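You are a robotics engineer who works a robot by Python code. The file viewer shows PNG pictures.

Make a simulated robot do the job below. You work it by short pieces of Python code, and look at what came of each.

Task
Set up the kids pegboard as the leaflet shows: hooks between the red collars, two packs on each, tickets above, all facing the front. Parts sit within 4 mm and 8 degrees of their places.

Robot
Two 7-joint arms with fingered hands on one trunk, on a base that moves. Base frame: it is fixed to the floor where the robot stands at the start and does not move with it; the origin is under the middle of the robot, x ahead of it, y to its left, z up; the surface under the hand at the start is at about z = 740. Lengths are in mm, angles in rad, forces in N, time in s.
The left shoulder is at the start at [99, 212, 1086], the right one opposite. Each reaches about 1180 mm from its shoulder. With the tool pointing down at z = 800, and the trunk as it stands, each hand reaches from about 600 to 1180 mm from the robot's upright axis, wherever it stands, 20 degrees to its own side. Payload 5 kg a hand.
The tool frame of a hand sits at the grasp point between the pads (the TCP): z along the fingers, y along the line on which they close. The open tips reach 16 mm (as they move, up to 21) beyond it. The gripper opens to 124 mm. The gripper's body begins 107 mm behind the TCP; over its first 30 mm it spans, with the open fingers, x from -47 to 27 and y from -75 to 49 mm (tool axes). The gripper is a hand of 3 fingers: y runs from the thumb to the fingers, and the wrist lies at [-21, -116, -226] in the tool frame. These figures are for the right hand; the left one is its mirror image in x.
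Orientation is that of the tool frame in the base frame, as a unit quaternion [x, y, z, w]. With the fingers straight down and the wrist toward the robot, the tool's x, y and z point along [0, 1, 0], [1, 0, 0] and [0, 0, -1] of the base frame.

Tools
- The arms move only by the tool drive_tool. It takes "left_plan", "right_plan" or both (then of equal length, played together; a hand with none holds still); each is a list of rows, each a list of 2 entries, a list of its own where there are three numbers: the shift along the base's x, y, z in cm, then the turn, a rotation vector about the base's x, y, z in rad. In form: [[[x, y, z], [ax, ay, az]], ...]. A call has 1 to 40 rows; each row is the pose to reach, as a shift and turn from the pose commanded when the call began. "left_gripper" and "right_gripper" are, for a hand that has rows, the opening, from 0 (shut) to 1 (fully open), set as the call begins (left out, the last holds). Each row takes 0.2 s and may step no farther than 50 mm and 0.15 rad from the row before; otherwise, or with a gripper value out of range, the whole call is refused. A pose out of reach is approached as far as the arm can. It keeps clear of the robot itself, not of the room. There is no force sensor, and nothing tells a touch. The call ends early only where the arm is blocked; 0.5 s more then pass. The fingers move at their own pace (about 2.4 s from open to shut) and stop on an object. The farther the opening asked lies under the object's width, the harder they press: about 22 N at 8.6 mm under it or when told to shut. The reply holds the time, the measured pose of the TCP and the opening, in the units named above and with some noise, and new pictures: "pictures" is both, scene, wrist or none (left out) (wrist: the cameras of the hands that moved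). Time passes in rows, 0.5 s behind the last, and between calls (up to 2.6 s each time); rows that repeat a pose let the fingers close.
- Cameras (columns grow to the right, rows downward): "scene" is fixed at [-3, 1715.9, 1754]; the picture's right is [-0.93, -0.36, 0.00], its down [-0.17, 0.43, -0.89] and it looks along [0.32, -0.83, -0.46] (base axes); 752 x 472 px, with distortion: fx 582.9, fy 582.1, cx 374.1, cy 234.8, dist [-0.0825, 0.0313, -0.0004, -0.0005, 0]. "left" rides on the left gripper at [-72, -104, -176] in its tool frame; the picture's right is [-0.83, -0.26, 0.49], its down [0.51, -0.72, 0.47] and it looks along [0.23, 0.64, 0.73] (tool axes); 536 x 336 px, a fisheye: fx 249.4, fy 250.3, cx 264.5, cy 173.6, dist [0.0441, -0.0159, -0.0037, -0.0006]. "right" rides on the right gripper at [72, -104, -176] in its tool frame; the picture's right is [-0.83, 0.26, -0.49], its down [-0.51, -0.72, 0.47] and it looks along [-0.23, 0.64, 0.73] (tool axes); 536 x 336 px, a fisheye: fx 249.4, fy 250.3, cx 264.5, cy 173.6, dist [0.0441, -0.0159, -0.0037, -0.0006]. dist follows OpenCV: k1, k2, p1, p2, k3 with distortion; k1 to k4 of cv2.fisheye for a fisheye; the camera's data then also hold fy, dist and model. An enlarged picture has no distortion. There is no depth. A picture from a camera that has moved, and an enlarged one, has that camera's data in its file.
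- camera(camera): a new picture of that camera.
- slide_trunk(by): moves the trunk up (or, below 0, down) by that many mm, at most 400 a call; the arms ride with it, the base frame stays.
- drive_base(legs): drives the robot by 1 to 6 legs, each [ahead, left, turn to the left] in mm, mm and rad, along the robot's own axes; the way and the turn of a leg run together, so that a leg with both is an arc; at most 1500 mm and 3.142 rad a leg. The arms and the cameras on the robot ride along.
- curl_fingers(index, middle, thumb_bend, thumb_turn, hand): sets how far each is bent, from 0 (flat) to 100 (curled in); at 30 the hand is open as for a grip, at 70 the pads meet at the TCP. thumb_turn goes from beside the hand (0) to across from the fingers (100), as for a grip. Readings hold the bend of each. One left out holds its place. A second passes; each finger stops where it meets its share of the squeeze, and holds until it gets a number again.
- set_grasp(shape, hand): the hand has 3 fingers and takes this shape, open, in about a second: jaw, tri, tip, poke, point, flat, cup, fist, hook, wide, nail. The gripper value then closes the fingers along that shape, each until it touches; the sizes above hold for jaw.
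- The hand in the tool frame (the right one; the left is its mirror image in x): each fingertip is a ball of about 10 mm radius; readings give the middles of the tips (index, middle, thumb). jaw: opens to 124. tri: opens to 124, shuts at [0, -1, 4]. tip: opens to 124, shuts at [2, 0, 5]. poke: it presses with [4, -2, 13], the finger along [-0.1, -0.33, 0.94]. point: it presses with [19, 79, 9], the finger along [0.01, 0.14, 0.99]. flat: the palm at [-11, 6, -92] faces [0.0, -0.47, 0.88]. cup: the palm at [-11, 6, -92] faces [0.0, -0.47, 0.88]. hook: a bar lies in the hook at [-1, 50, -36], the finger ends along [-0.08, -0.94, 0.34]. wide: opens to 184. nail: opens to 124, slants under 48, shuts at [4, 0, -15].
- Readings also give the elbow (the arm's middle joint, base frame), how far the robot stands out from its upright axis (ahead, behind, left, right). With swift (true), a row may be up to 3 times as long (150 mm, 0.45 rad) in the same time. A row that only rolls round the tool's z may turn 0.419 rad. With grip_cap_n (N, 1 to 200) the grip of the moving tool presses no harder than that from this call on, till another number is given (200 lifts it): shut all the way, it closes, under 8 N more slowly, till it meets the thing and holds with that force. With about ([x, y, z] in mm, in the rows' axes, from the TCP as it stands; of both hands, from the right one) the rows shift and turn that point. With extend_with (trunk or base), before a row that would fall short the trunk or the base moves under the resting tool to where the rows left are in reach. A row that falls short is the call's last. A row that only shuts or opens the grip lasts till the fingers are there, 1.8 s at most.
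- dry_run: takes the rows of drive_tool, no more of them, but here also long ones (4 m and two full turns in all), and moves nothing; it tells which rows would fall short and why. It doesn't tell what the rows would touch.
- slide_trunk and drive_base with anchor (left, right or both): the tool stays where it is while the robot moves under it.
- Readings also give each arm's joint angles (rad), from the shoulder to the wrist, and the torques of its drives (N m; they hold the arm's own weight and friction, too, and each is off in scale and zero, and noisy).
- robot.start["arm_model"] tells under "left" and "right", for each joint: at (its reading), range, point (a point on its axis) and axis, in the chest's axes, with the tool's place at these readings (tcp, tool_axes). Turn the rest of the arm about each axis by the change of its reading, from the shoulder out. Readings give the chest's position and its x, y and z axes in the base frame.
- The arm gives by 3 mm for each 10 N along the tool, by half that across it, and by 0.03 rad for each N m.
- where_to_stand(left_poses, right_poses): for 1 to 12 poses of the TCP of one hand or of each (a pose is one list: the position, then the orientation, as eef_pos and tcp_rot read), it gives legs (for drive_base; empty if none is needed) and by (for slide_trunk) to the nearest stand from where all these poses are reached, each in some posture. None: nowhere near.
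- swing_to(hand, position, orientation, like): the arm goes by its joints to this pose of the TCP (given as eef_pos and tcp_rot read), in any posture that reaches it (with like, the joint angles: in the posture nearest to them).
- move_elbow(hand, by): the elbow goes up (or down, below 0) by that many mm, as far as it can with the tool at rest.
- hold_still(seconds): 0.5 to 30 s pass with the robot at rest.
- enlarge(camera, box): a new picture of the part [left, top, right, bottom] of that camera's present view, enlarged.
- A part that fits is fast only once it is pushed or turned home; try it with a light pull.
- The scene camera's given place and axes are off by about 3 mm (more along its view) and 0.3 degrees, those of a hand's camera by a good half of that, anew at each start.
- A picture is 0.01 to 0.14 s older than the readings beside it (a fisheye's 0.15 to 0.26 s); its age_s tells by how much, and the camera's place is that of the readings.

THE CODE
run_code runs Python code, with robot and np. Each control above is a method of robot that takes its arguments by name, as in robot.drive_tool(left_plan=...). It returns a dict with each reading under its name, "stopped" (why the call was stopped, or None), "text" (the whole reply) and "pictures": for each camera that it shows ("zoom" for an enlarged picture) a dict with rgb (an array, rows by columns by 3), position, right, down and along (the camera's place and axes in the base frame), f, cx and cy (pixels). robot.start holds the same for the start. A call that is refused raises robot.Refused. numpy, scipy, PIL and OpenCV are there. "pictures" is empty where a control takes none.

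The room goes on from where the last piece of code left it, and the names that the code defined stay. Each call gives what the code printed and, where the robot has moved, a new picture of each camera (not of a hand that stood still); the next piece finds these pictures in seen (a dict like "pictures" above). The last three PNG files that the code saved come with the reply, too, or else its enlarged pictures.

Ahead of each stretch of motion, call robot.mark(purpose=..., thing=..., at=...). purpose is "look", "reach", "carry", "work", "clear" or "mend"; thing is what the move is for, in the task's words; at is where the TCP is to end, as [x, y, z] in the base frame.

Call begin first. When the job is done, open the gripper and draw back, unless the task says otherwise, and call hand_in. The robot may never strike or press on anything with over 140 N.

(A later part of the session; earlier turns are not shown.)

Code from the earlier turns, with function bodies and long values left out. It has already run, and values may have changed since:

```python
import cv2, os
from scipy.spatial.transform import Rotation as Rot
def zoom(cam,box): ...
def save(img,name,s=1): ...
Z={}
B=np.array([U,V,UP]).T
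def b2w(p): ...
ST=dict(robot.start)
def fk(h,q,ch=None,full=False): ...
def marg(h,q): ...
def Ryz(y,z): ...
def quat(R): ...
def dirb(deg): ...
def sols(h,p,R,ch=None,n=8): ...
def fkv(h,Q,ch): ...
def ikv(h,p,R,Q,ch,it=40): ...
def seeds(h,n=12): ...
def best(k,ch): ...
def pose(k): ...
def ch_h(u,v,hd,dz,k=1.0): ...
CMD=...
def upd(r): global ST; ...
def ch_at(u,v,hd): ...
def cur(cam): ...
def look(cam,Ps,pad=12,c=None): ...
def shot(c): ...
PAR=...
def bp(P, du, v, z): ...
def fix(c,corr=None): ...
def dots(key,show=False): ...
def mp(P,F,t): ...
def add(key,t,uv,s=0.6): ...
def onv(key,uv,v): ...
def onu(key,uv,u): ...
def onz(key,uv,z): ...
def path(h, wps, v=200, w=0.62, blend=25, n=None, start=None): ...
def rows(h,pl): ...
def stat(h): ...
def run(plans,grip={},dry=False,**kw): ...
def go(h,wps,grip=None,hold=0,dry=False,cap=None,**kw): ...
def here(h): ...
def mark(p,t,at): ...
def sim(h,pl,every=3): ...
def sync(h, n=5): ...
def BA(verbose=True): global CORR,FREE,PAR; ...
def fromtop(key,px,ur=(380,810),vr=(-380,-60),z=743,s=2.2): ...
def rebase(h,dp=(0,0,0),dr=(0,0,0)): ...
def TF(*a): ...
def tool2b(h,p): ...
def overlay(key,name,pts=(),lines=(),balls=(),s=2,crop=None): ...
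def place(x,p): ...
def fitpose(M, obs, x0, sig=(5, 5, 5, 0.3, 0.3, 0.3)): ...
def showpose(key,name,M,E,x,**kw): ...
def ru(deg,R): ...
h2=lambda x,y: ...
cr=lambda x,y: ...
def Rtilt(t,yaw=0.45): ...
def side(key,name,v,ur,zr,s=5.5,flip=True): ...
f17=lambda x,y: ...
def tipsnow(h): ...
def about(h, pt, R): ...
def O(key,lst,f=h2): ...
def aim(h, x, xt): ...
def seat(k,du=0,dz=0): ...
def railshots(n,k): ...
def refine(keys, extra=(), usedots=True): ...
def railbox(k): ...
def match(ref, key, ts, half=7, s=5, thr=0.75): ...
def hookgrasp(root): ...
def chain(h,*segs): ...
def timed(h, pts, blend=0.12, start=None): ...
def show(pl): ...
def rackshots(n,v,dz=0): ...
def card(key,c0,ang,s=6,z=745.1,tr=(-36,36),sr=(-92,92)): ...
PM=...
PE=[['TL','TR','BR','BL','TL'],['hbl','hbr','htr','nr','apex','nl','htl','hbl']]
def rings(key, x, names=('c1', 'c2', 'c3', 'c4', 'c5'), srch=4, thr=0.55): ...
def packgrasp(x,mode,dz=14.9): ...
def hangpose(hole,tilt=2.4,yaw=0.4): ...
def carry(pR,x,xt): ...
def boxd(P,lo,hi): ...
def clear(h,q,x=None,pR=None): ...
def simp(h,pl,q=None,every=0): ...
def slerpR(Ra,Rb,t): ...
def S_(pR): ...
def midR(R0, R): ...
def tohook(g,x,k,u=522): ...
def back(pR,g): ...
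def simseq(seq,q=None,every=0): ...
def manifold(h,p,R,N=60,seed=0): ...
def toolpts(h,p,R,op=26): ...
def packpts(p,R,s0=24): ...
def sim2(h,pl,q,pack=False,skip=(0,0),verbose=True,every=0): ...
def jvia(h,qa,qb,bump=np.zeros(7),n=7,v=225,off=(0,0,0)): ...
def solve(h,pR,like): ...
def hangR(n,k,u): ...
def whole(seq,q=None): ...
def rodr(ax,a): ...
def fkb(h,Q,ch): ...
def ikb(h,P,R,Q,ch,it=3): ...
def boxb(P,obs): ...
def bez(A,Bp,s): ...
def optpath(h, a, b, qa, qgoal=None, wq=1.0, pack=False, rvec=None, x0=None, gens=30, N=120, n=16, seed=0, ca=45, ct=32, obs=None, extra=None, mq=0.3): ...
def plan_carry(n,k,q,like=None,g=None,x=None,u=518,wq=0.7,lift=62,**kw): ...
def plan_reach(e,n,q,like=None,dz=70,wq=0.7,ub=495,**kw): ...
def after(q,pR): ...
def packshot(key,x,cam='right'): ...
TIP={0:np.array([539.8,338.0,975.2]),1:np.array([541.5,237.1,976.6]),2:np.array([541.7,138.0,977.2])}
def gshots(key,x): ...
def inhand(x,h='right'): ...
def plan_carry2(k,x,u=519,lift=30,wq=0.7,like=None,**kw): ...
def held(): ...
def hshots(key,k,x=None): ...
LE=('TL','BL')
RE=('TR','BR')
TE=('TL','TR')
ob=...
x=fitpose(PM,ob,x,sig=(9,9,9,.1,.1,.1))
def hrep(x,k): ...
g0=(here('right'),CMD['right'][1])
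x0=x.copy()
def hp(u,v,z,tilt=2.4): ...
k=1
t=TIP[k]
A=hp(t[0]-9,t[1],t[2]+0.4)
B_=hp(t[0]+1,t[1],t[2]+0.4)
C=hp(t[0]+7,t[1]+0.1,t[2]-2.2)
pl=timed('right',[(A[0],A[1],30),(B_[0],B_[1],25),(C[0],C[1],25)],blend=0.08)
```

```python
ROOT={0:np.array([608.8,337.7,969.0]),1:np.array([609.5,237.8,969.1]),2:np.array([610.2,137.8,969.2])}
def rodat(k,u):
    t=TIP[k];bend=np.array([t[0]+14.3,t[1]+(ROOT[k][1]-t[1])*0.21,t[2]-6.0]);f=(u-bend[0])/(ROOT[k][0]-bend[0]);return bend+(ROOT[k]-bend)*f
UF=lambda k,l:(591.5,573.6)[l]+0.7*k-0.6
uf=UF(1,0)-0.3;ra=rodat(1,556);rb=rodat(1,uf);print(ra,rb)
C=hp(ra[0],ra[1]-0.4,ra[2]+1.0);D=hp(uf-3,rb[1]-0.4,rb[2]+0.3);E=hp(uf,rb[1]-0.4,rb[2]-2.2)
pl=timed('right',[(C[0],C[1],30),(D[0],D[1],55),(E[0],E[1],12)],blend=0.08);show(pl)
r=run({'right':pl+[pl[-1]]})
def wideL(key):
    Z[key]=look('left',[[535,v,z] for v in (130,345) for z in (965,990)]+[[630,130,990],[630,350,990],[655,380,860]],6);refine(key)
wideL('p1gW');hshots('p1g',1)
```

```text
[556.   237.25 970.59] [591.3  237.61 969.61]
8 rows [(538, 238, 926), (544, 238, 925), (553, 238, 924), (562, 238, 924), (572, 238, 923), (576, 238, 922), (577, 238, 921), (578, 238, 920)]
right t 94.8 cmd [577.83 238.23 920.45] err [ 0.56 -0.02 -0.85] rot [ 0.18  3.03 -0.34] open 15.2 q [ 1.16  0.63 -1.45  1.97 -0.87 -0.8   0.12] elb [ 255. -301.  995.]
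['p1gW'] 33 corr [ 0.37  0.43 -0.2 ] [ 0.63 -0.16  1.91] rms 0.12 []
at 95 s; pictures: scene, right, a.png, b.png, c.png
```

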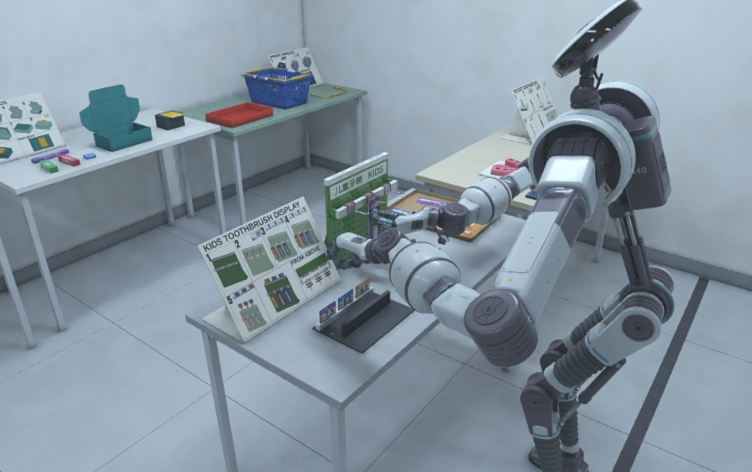

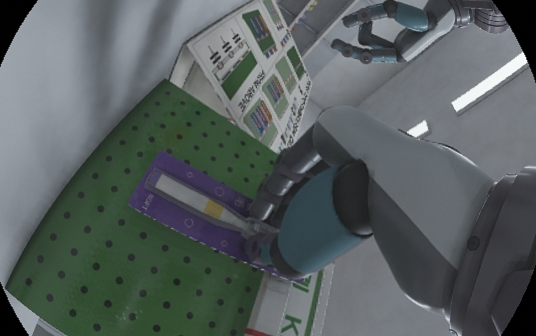

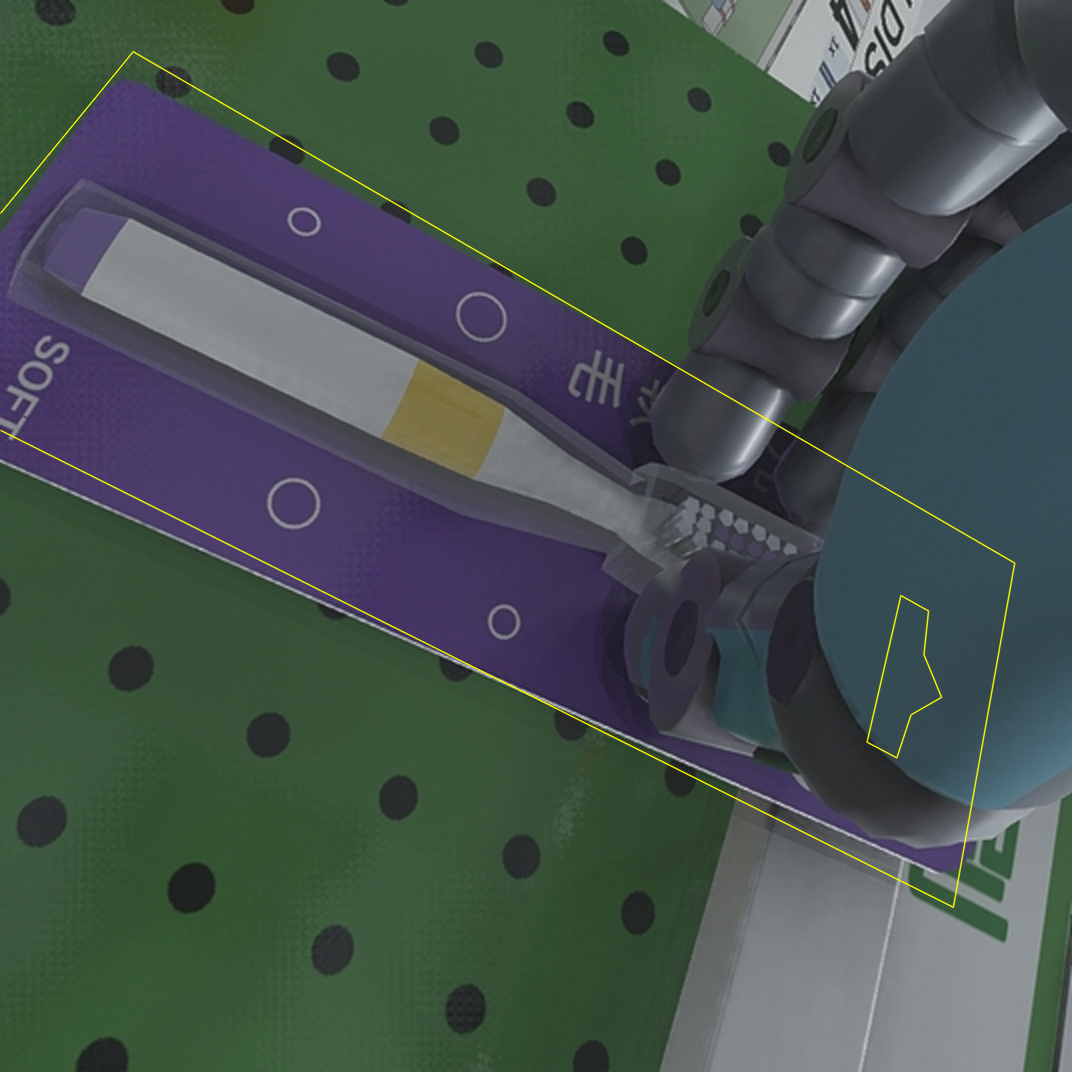

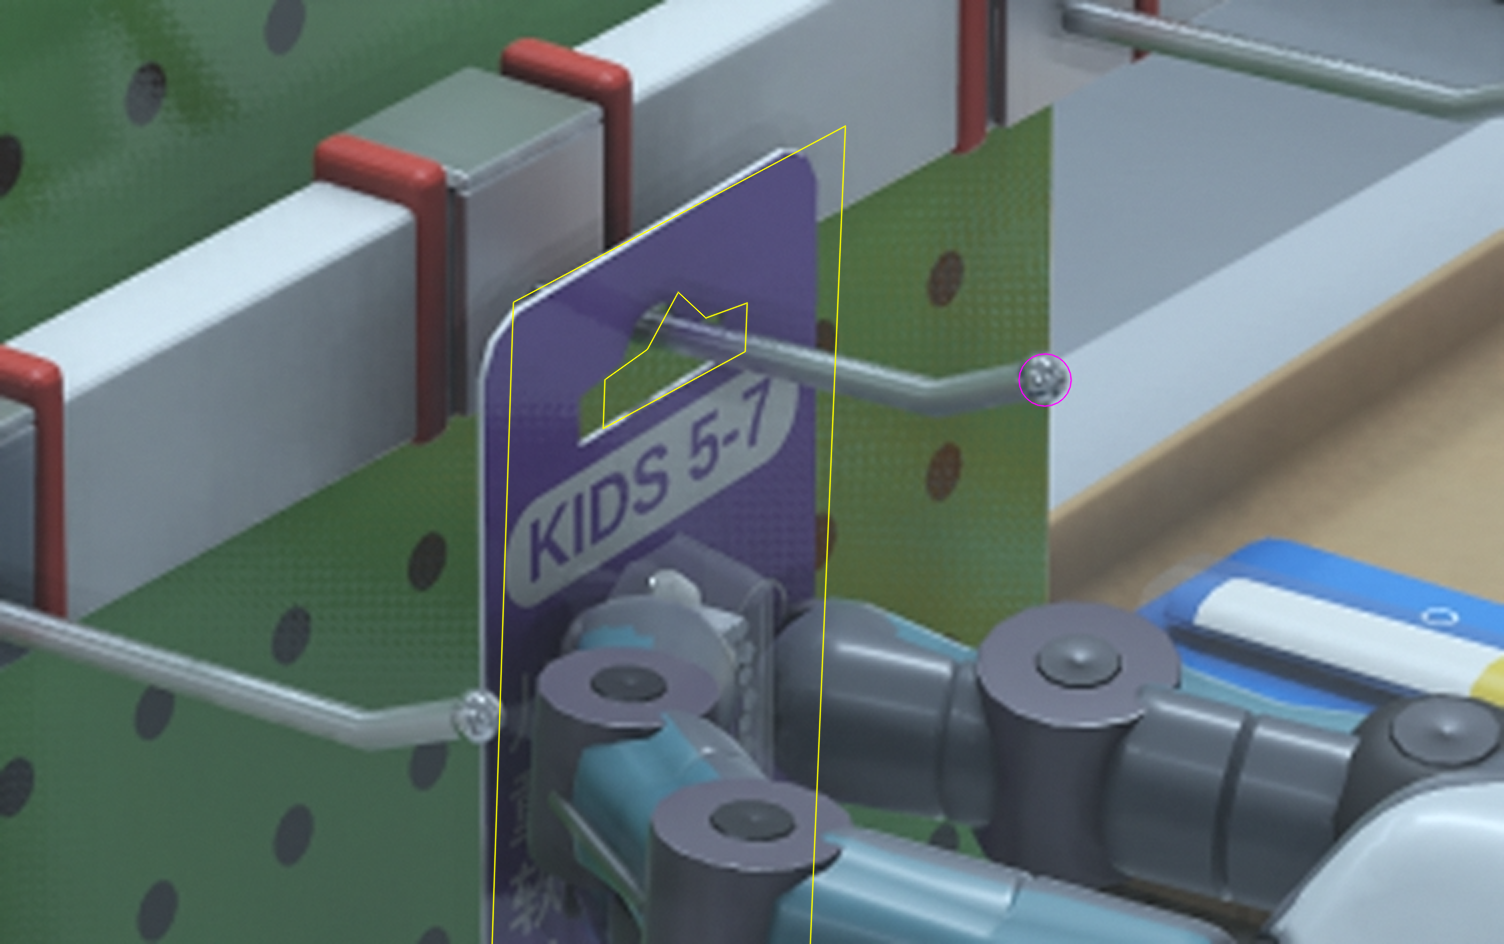

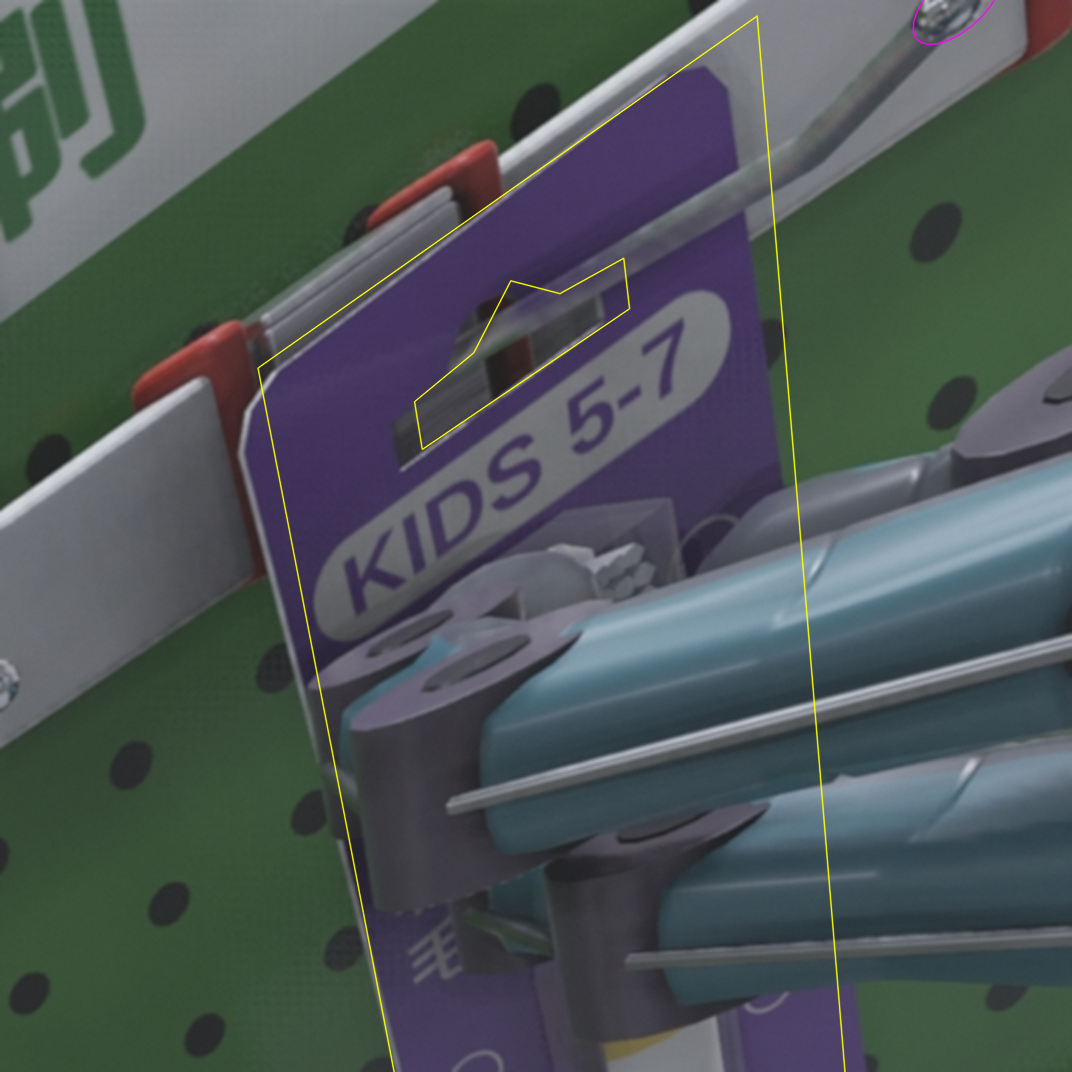

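```python
refine('p1gR');x=held();print(shot(Z['p1gW']),shot(Z['p1gL']))
ob=rings('p1gR',x,srch=6)+O('p1gS',[('hbl',(580,448)),('htl',(581,395)),(LE,(486,400)),(LE,(487,900)),(RE,(817,200)),(RE,(815,560)),(TE,(540,296)),(TE,(770,162))])+O('p1gL',[('hbl',(400,470)),('hbr',(606,325)),('htl',(393,422)),(LE,(250,470)),(LE,(397,1060)),(RE,(729,110)),(RE,(858,1020)),(TE,(300,358)),(TE,(660,85))])
x=fitpose(PM,ob,x,sig=(9,9,9,.1,.1,.1));inhand(x);hrep(x,1);print(ST['right_fingertips'],ST['right_bend'])
for c,n in zip('RSL','abc'): showpose('p1g'+c,n+'.png',PM,PE,x,balls=[(TIP[1],2.8)])
```

```text
['p1gR'] 14 corr [ 0.83  0.98 -1.05] [-1.85  0.27 -0.42] rms 0.08 []
left418.9_382.4_1007.8 left418.9_382.4_1007.8
pos [595.33 236.23 896.6 ] rot deg [ -1.87 -92.43   2.47] sd [0.28 0.23 0.23] [0.39 0.31 0.42] res [0.33 0.73 0.07 0.73 0.69 0.28 0.17 0.03 0.31 0.08 0.08 0.51 0.4  0.28 0.55 0.22 0.01 0.08 0.1  0.55 0.64]
in hand: hole [-45.54   1.78  16.68] rot [-1.87  0.31 -2.75]
hole [592.31 239.59 966.75] hang [592.14 239.78 970.75] tip [541.5 237.1 976.6] tilt 2.5 roll 2.7 yaw 0.3
[[9.0, 16.1, 4.0], [-15.2, 17.1, 3.6], [0.4, -16.4, 2.9]] [67.0, 66.0, 66.0, 100.0]
at 95 s; pictures: a.png, b.png, c.png
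```

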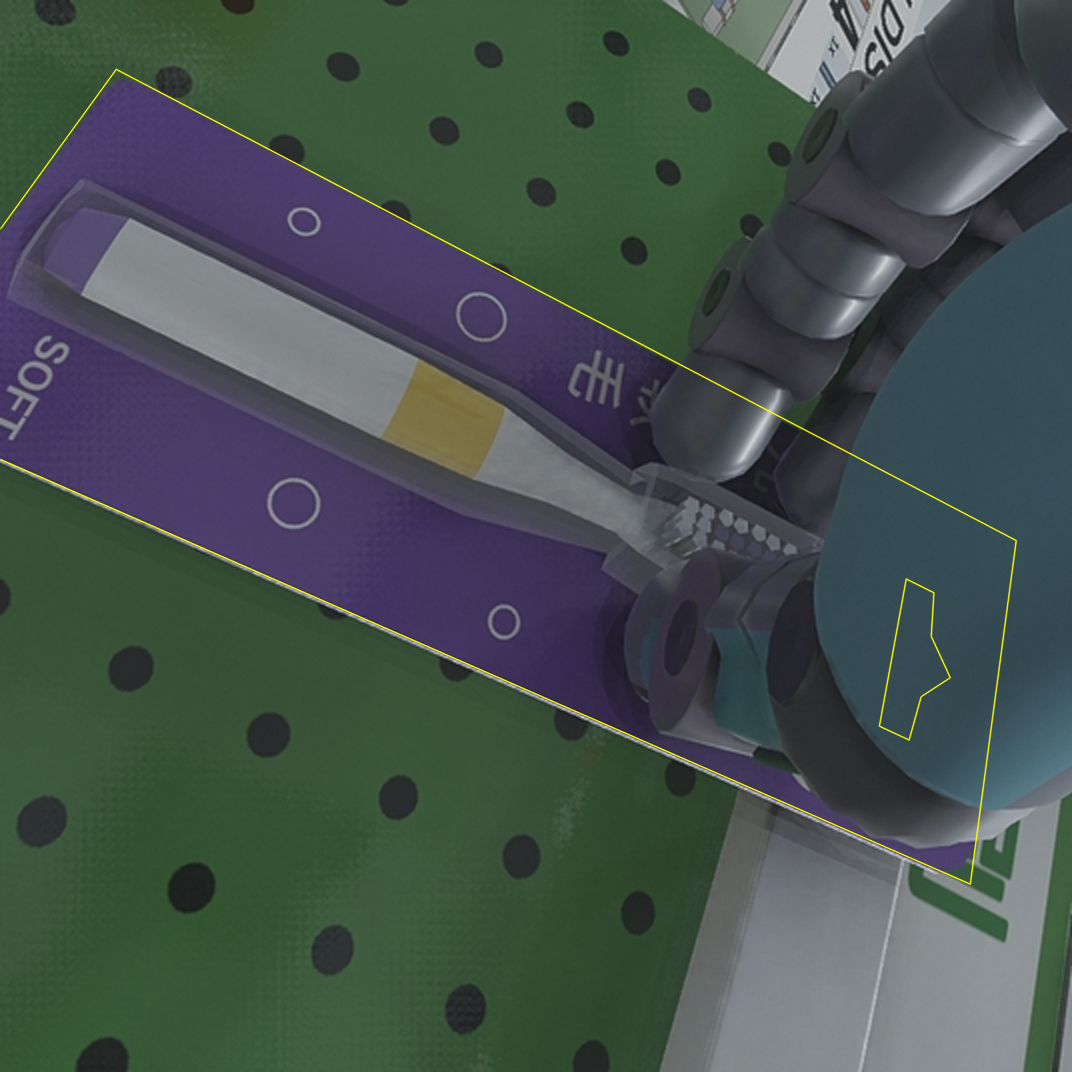

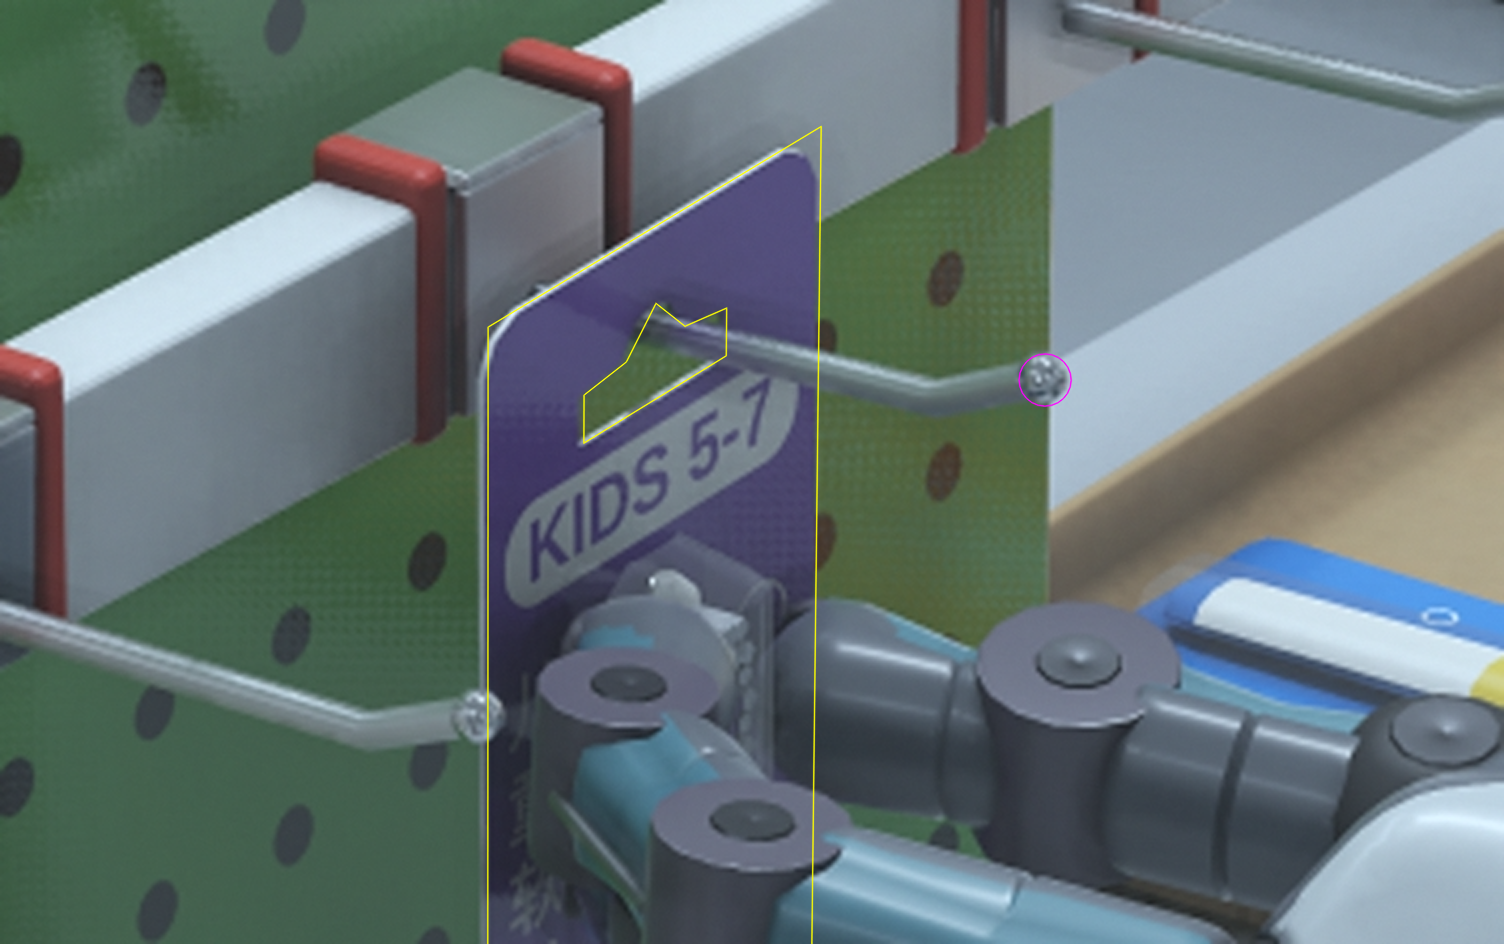

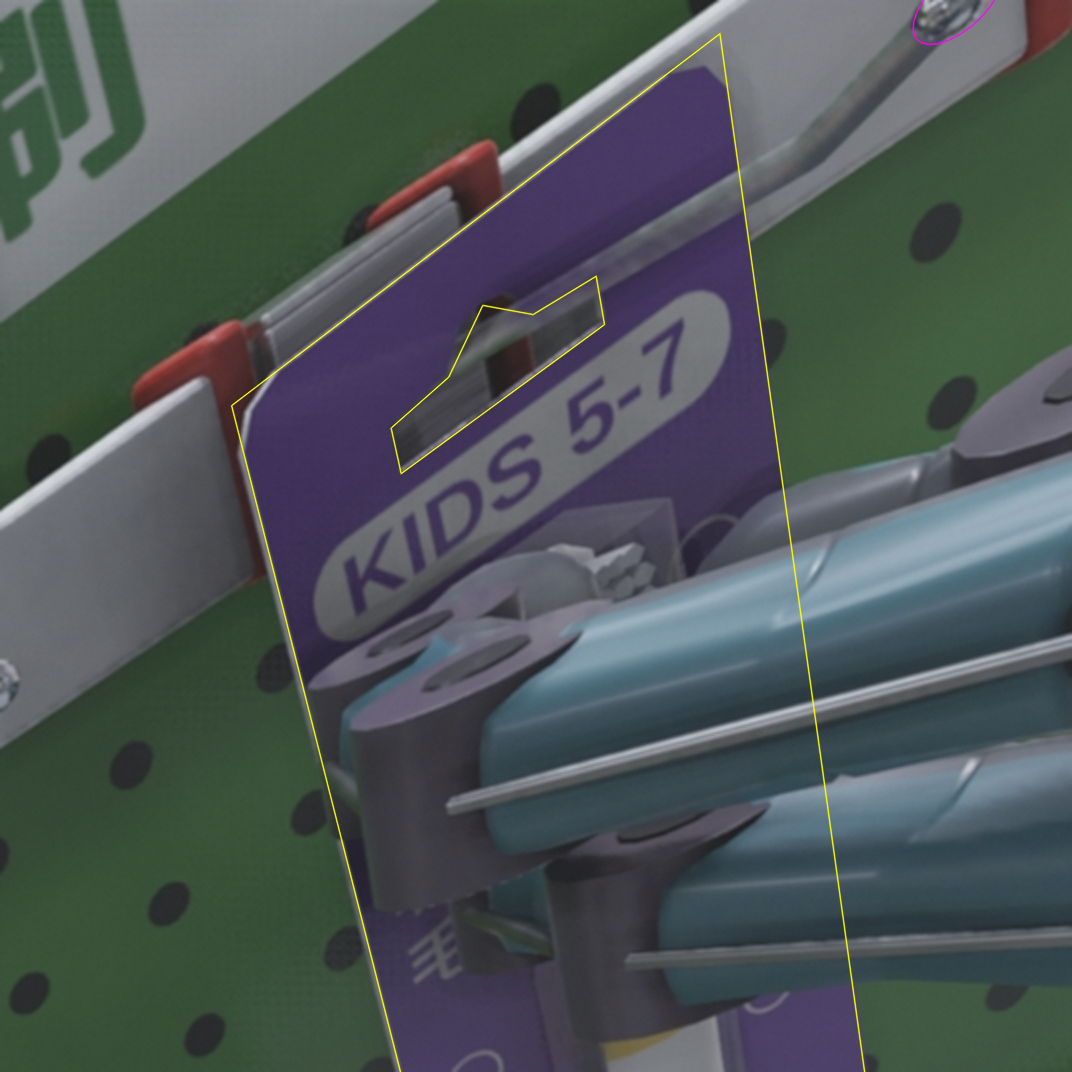

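```python
g0=(here('right'),CMD['right'][1]);x0=x.copy()
E=hp(591.6,237.8,966.1);print(E[0]-here('right'))
r=run({'right':[(b2w(E[0]),E[1])]*2})
mark('clear','first purple pack',(500,238,921))
pl=[(b2w(E[0]),E[1])]+timed('right',[(E[0]+[-6,0,0],None,30),(E[0]+[-78,0,0],None,150)]);show(pl)
r=run({'right':pl},{'right':0.22})
xh=hangpose([591.6,237.7,965.4]);wideL('p1hW');hshots('p1h',1,xh)
```

```text
[-0.76  0.41 -0.65]
right t 95.7 cmd [577.07 238.64 919.8 ] err [-1.26 -0.87  0.6 ] rot [-6.83  4.59 -2.05] open 15.2 q [ 1.14  0.62 -1.43  1.96 -0.92 -0.8   0.18] elb [ 246. -296.  985.]
7 rows [(577, 239, 920), (574, 239, 920), (563, 239, 920), (541, 239, 920), (517, 239, 920), (502, 239, 920), (499, 239, 920)]
right t 98.4 cmd [499.07 238.64 919.8 ] err [-1.03  1.08 -0.6 ] rot [-6.83  4.59 -2.05] open 27.0 q [ 1.06  0.64 -1.47  2.1  -0.95 -0.9   0.1 ] elb [ 223. -311.  970.]
['p1hW'] 35 corr [0.53 0.05 0.14] [ 0.5  -0.1   1.83] rms 0.12 []
at 98 s; pictures: scene, right, a.png, b.png, c.png
```

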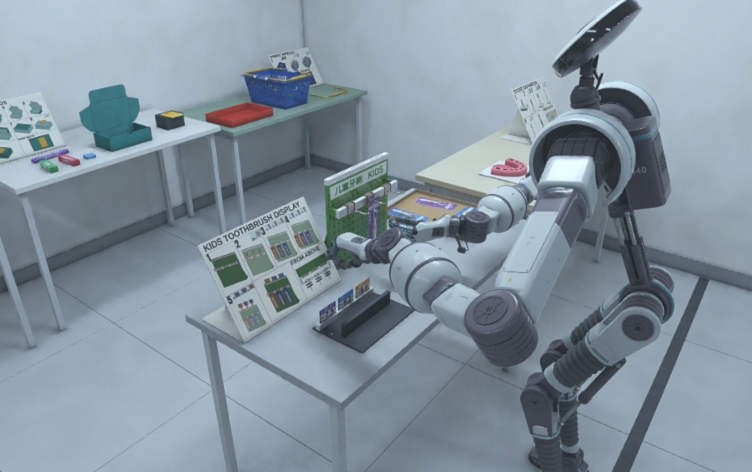

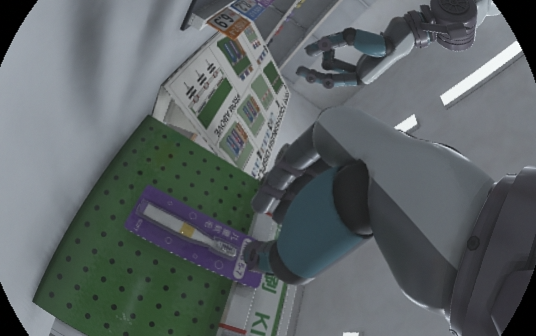

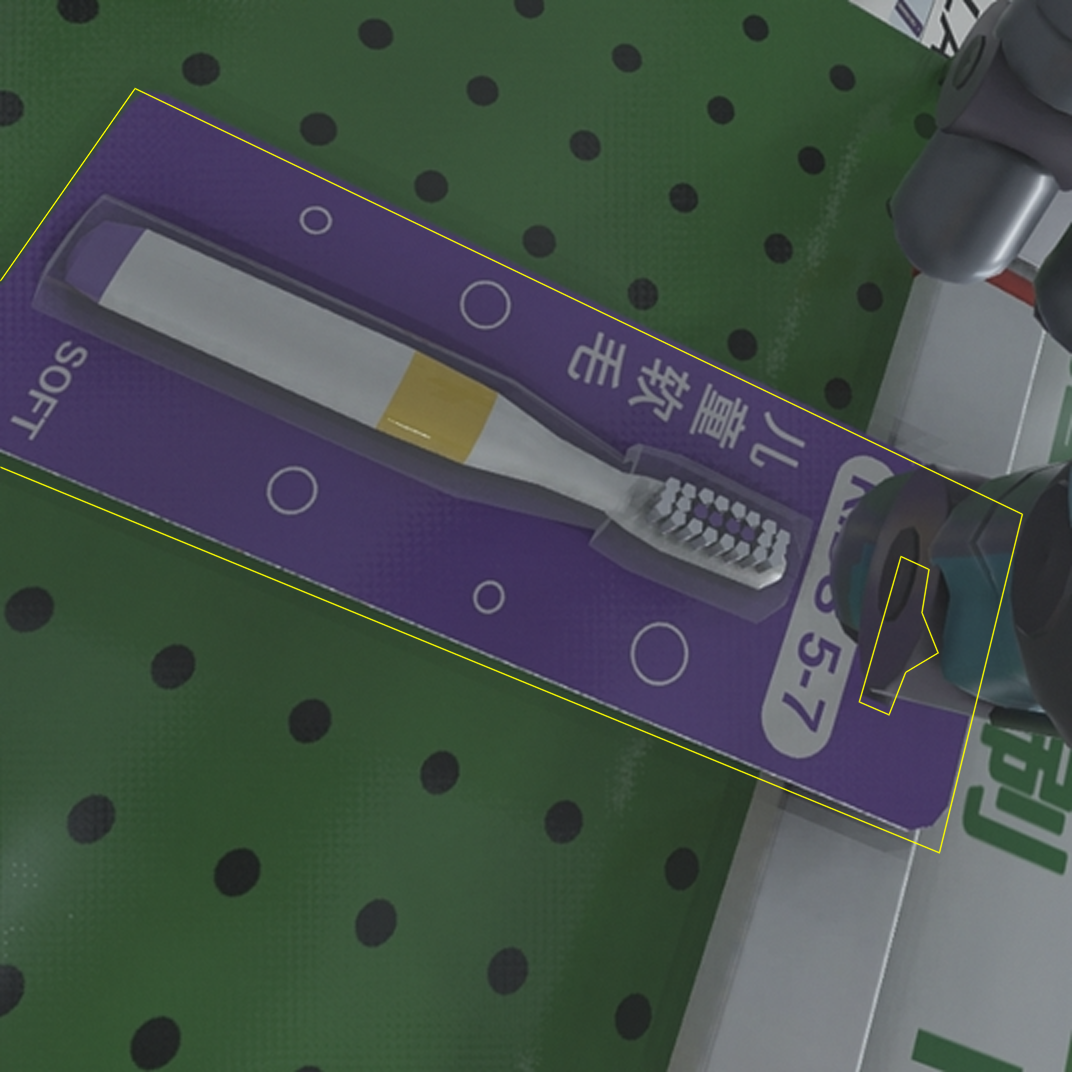

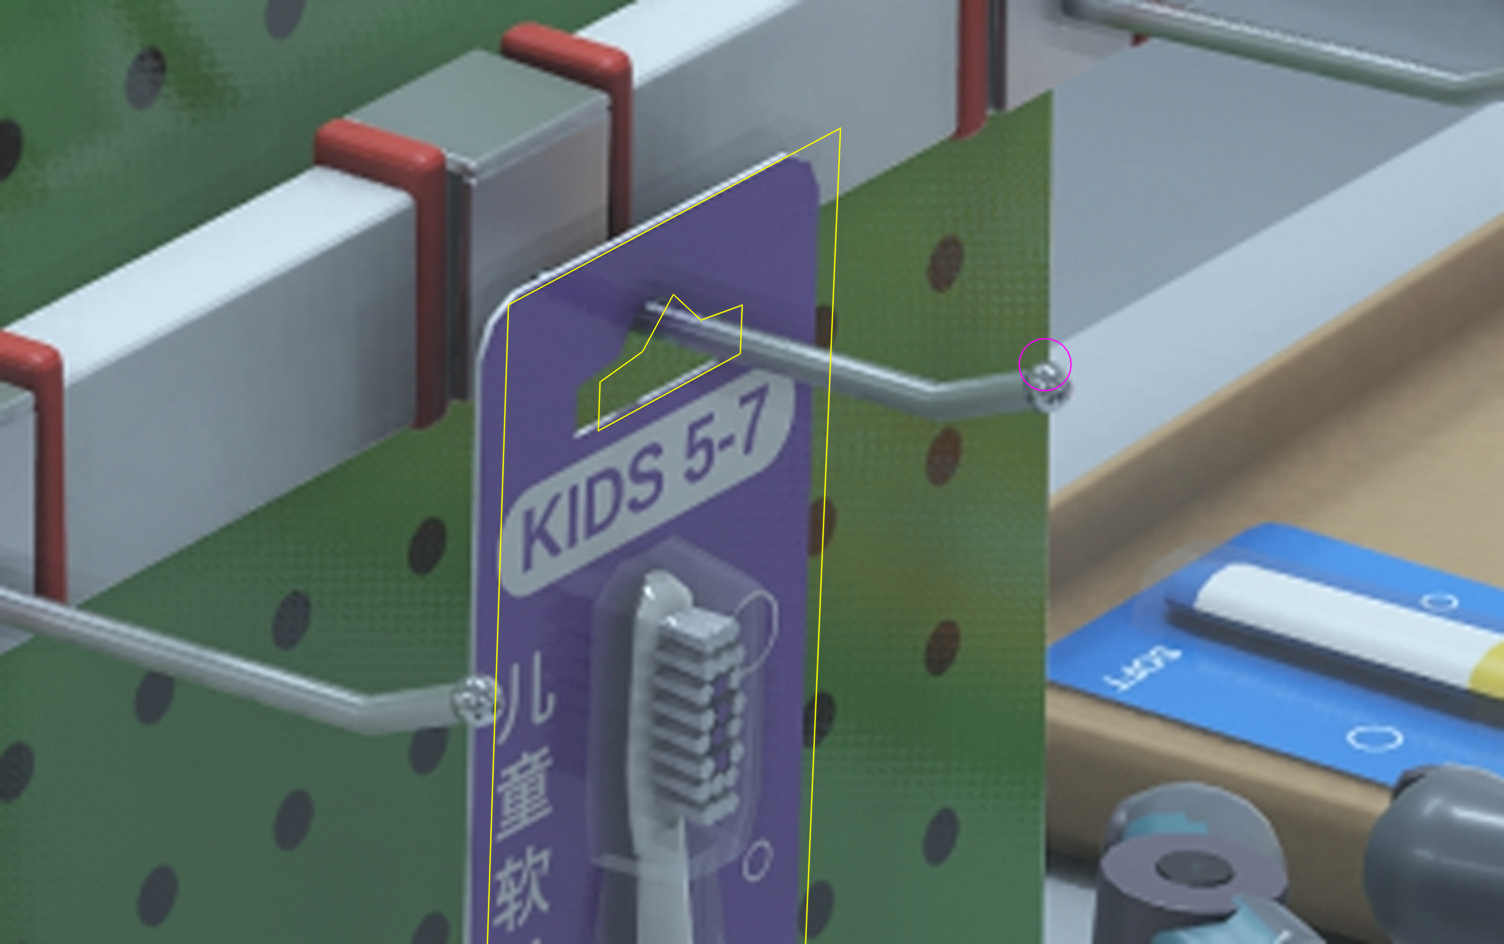

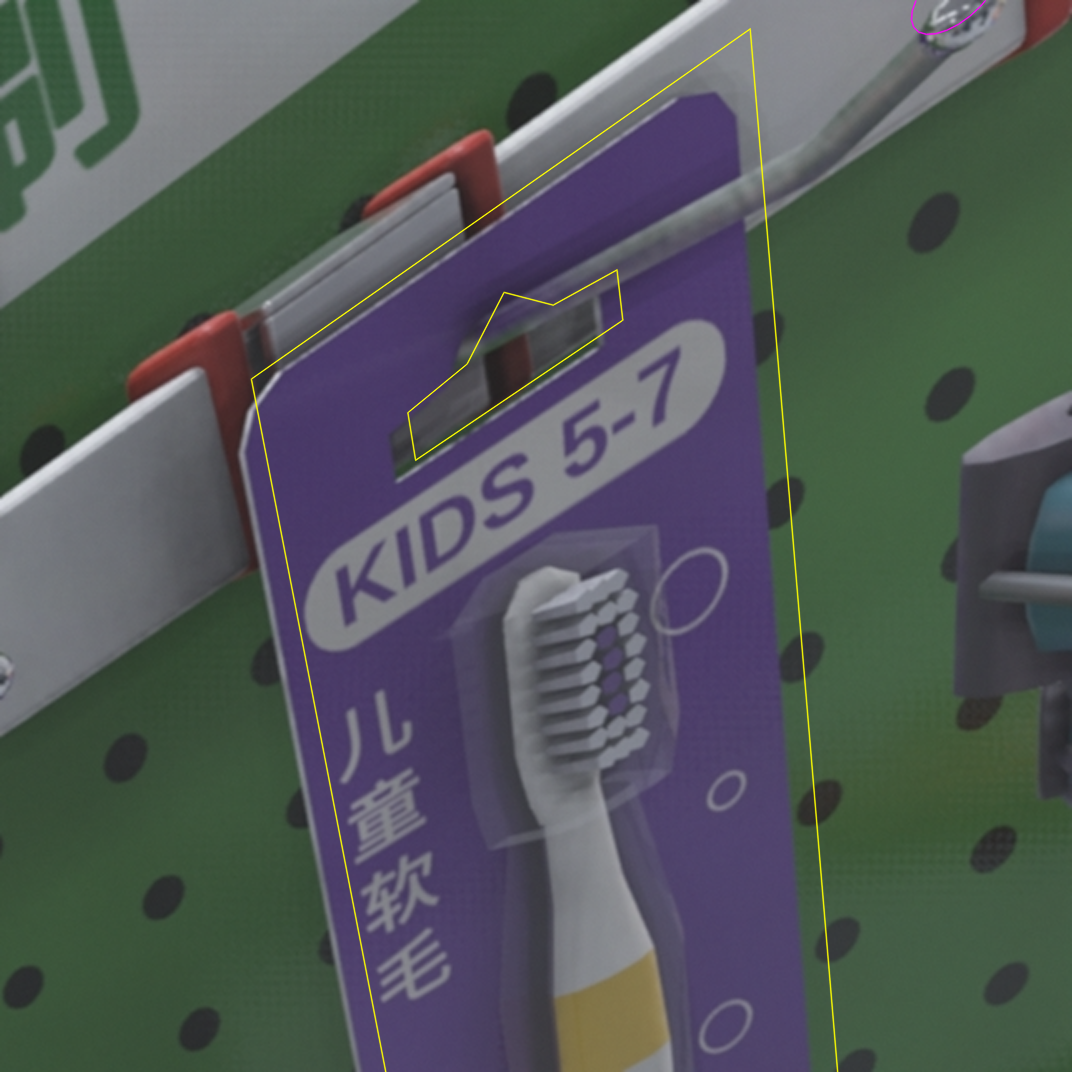

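```python
refine('p1hR');x=xh.copy()
Z['p1hS2']=look('scene',[place(x,(s,t,0)) for s in(-86,88) for t in(-32,32)],2)
Z['p1hL2']=look('left',[place(x,(s,t,0)) for s in(-86,88) for t in(-32,32)],4)
ob=rings('p1hR',x,srch=5)+rings('p1hL2',x,srch=4,thr=0.5)+rings('p1hS2',x,srch=4,thr=0.45);print([(o[0],o[1]) for o in ob])
ob+=O('p1hS',[('hbl',(575,440)),('htl',(577,388)),(LE,(481,400)),(LE,(471,900)),(RE,(819,200)),(RE,(797,900)),(TE,(540,283)),(TE,(770,167))])+O('p1hL',[('hbl',(397,483)),('hbr',(604,346)),('htl',(390,432)),(LE,(250,480)),(LE,(362,1060)),(RE,(738,140)),(RE,(810,1040)),(TE,(300,362)),(TE,(660,112))])
x=fitpose(PM,ob,x,sig=(9,9,9,.1,.1,.1));hrep(x,1);HUNG={'P1':x}
print('tip',TF('p1hS',h2(1048,387),'p1hL',h2(962,18)))
save(Z['p1hS2']['rgb'],'a.png',2);save(Z['p1hL2']['rgb'],'b.png',2)
Z['leafT']=zoom('left',[275,115,385,235]);save(Z['leafT']['rgb'],'c.png',2)
```

```text
['p1hR'] 14 corr [ 1.14  1.18 -1.8 ] [-1.65  0.22 -0.17] rms 0.09 []
[('p1hR', 'c1'), ('p1hR', 'c2'), ('p1hR', 'c3'), ('p1hR', 'c4'), ('p1hR', 'c5'), ('p1hL2', 'c1'), ('p1hL2', 'c2'), ('p1hL2', 'c3'), ('p1hL2', 'c4'), ('p1hL2', 'c5'), ('p1hS2', 'c2'), ('p1hS2', 'c3'), ('p1hS2', 'c4'), ('p1hS2', 'c5')]
pos [596.58 238.66 893.5 ] rot deg [  0.12 -92.02  -0.7 ] sd [0.25 0.18 0.14] [0.38 0.25 0.38] res [0.1  0.11 0.44 0.25 0.65 0.32 0.51 0.83 0.79 1.11 0.64 0.68 1.15 1.07 0.26 0.18 0.12 0.56 0.14 0.69 0.11 0.1  0.17 0.15 0.28 0.04 0.03 0.03 0.51 0.72 0.45]
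hole [594.1  238.03 963.75] hang [593.96 238.   967.75] tip [541.5 237.1 976.6] tilt 2.0 roll -0.5 yaw -0.4
tip (array([540.9 , 237.3 , 974.13]), array([0., 0.]))
at 98 s; pictures: a.png, b.png, c.png
```

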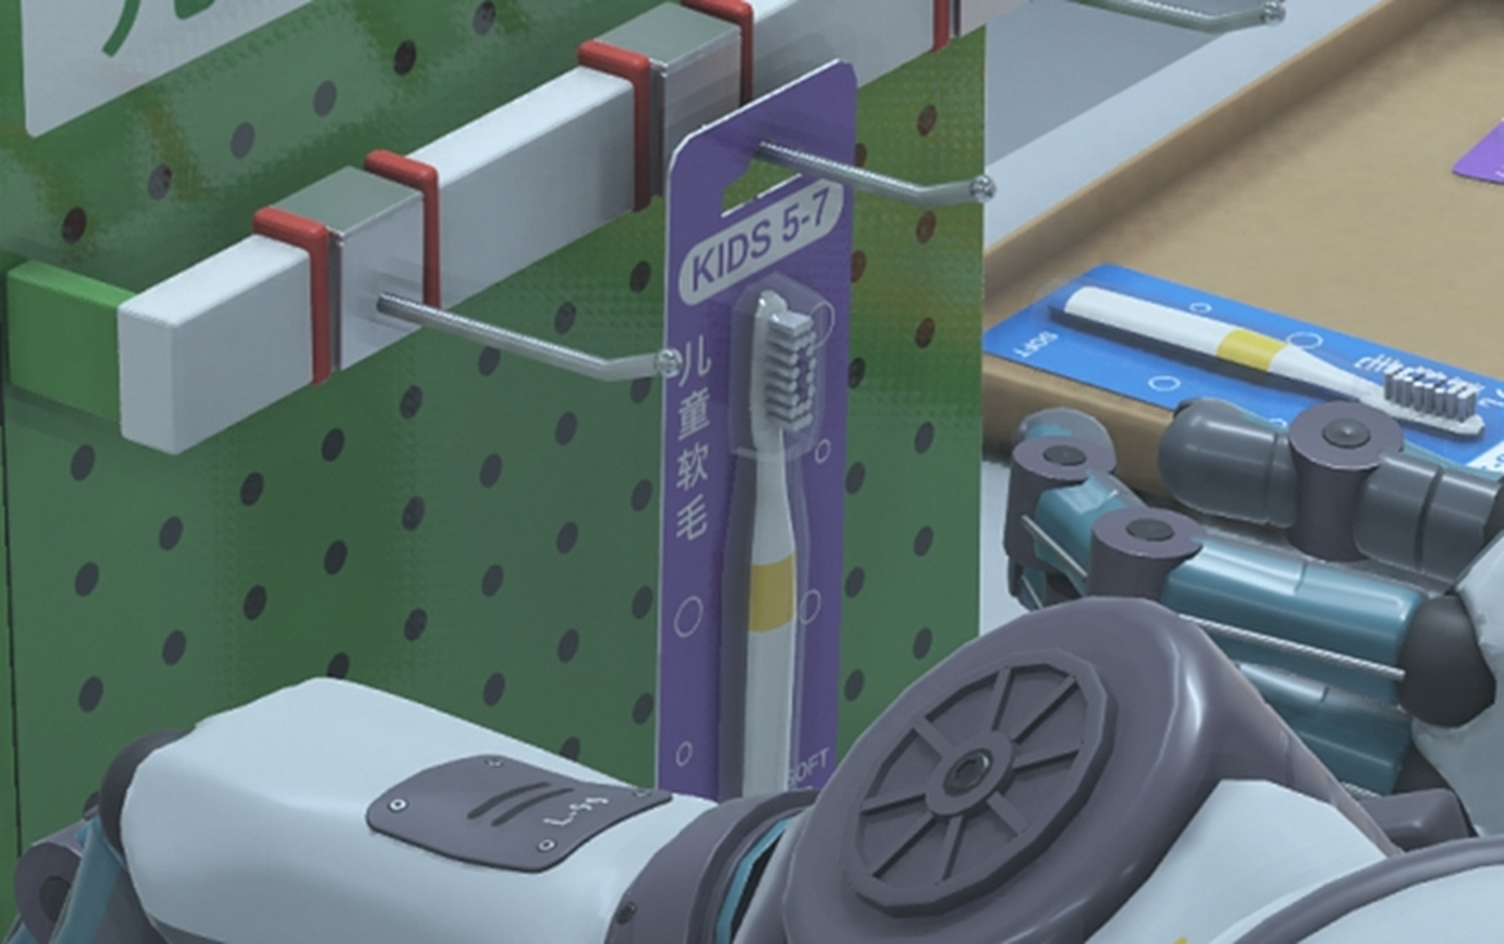

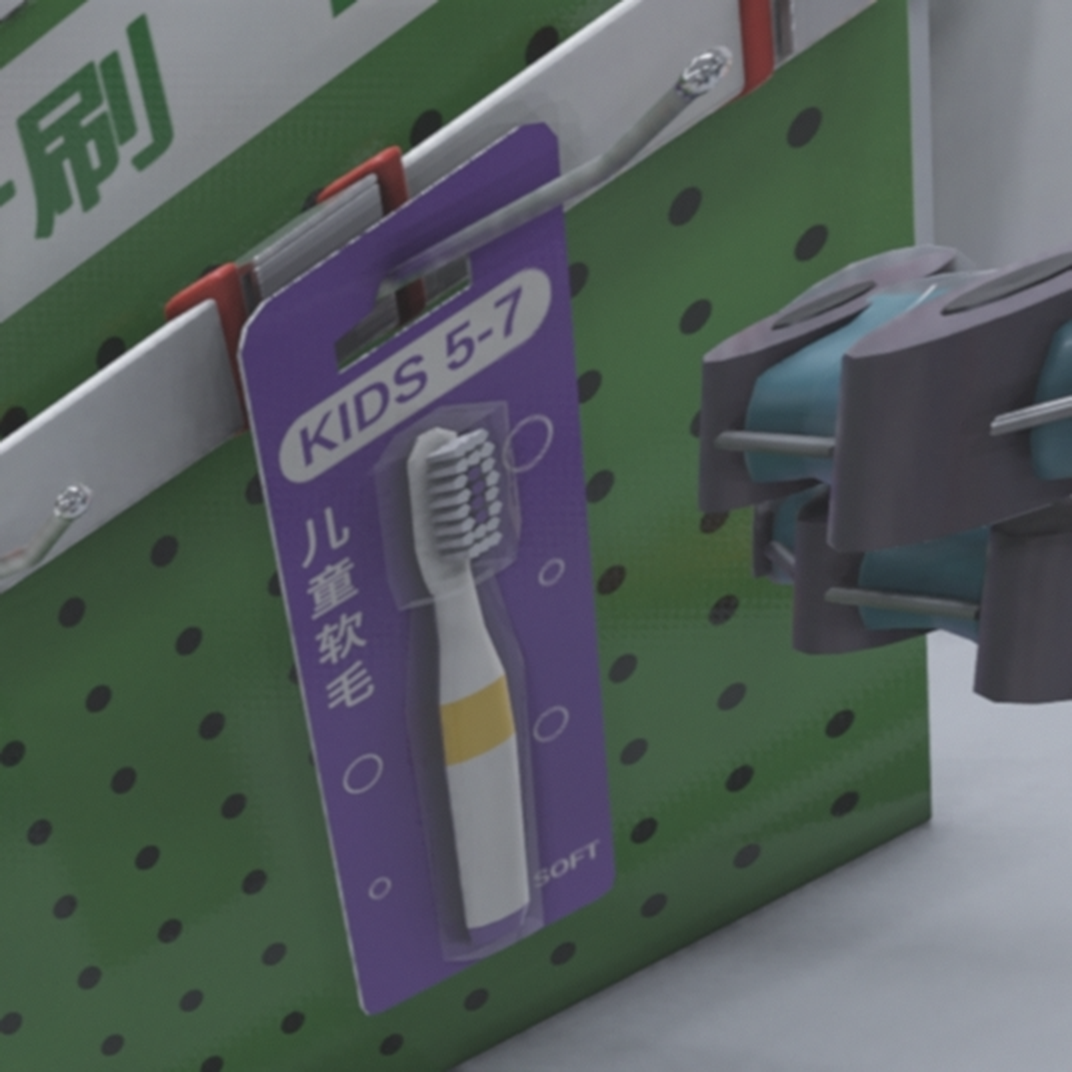

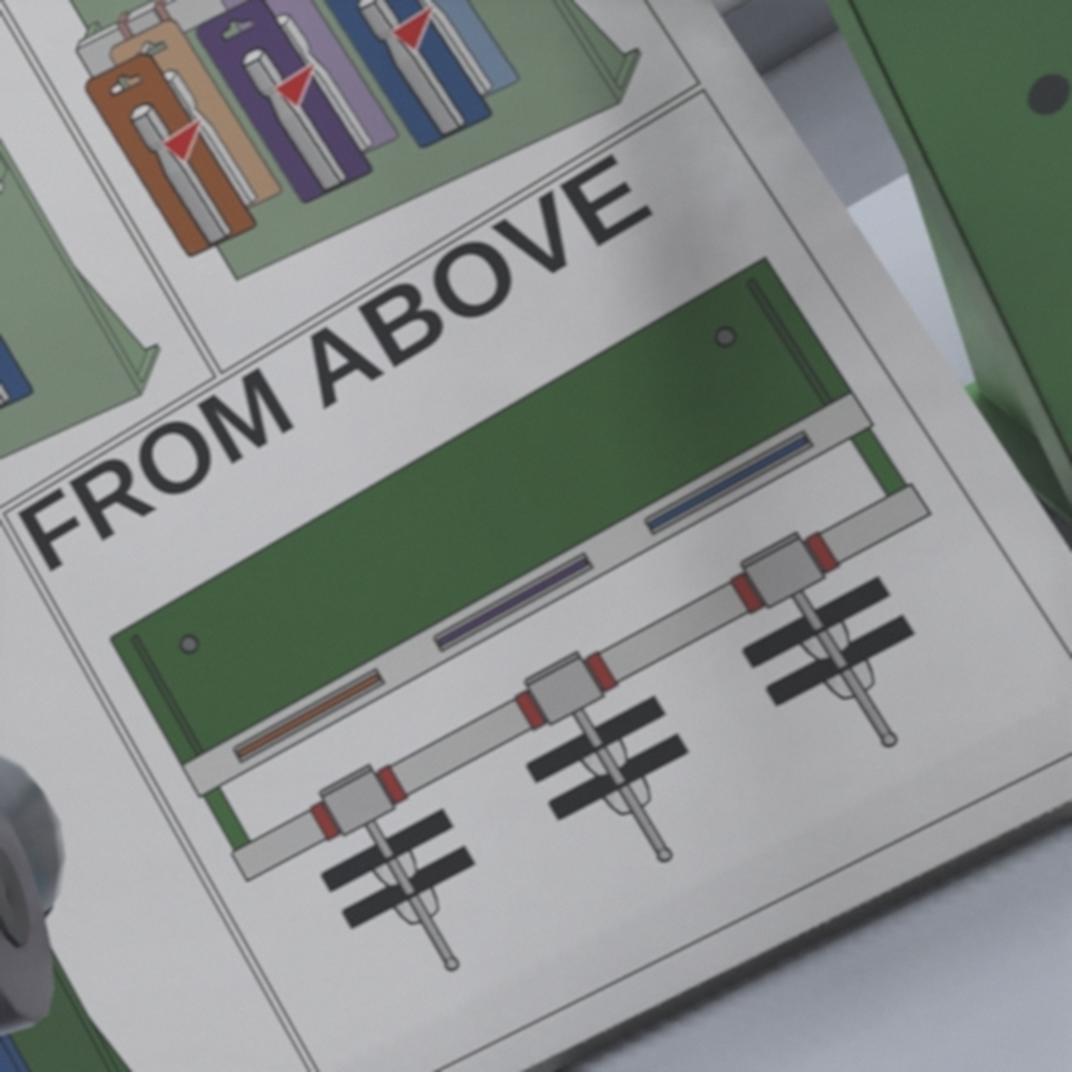

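```python
Z['leafT']['cam']='left';Z['leafT']['st']=dict(ST)
src=np.array([h2(*p) for p in [(248,881),(930,513),(451,964),(664,855),(888,740),(232,853),(912,485)]],np.float32)
dst=np.array([(-160,0),(160,0),(-100,71),(0,71),(100,71),(-160,-14),(160,-14)],np.float32)
Hh,_=cv2.findHomography(src,dst,0);print(cv2.perspectiveTransform(src[None],Hh)[0]-dst)
s=4.5;A_=np.array([[s,0,170*s],[0,s,70*s],[0,0,1]])
im=cv2.warpPerspective(Z['leafT']['rgb'],A_@Hh,(int(340*s),int(155*s)),flags=cv2.INTER_CUBIC)
for d in range(-60,81,10):
    cv2.putText(im,str(d),(2,int((70+d)*s)+4),0,0.4,(255,0,0),1)
    for v in range(-150,151,10): cv2.circle(im,(int((170+v)*s),int((70+d)*s)),1,(255,0,0),-1)
save(im,'a.png')
g=im.astype(float).mean(2)
for v in (-122,-78,-22,22,78,122):
    col=g[:,int((170+v-2)*s):int((170+v+2)*s)].mean(1);d=np.arange(len(col))/s-70;m=(d>5)&(d<50);c=col[m]<(col[m].max()+col[m].min())/2
    print(v,d[m][1:][np.diff(c.astype(int))!=0])
print('rail front',bp(PAR,PAR['ur']-PAR['hw'],238,0))
```

```text
[[ 0.09 -0.02]
 [ 0.03 -0.45]
 [-0.03 -0.08]
 [ 0.07  0.07]
 [-0.06  0.08]
 [-0.09  0.04]
 [-0.01  0.36]]
-122 [11.78 20.89 29.78 38.67]
-78 [11.78 20.89 29.78 38.89]
-22 [11.78 20.89 29.78 38.89]
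22 [11.78 20.89 29.78 38.89]
78 [11.78 20.89 29.78 38.89]
122 [11.78 20.89 29.78 38.89]
rail front [611.97 237.7    0.  ]
at 98 s; pictures: a.png
```

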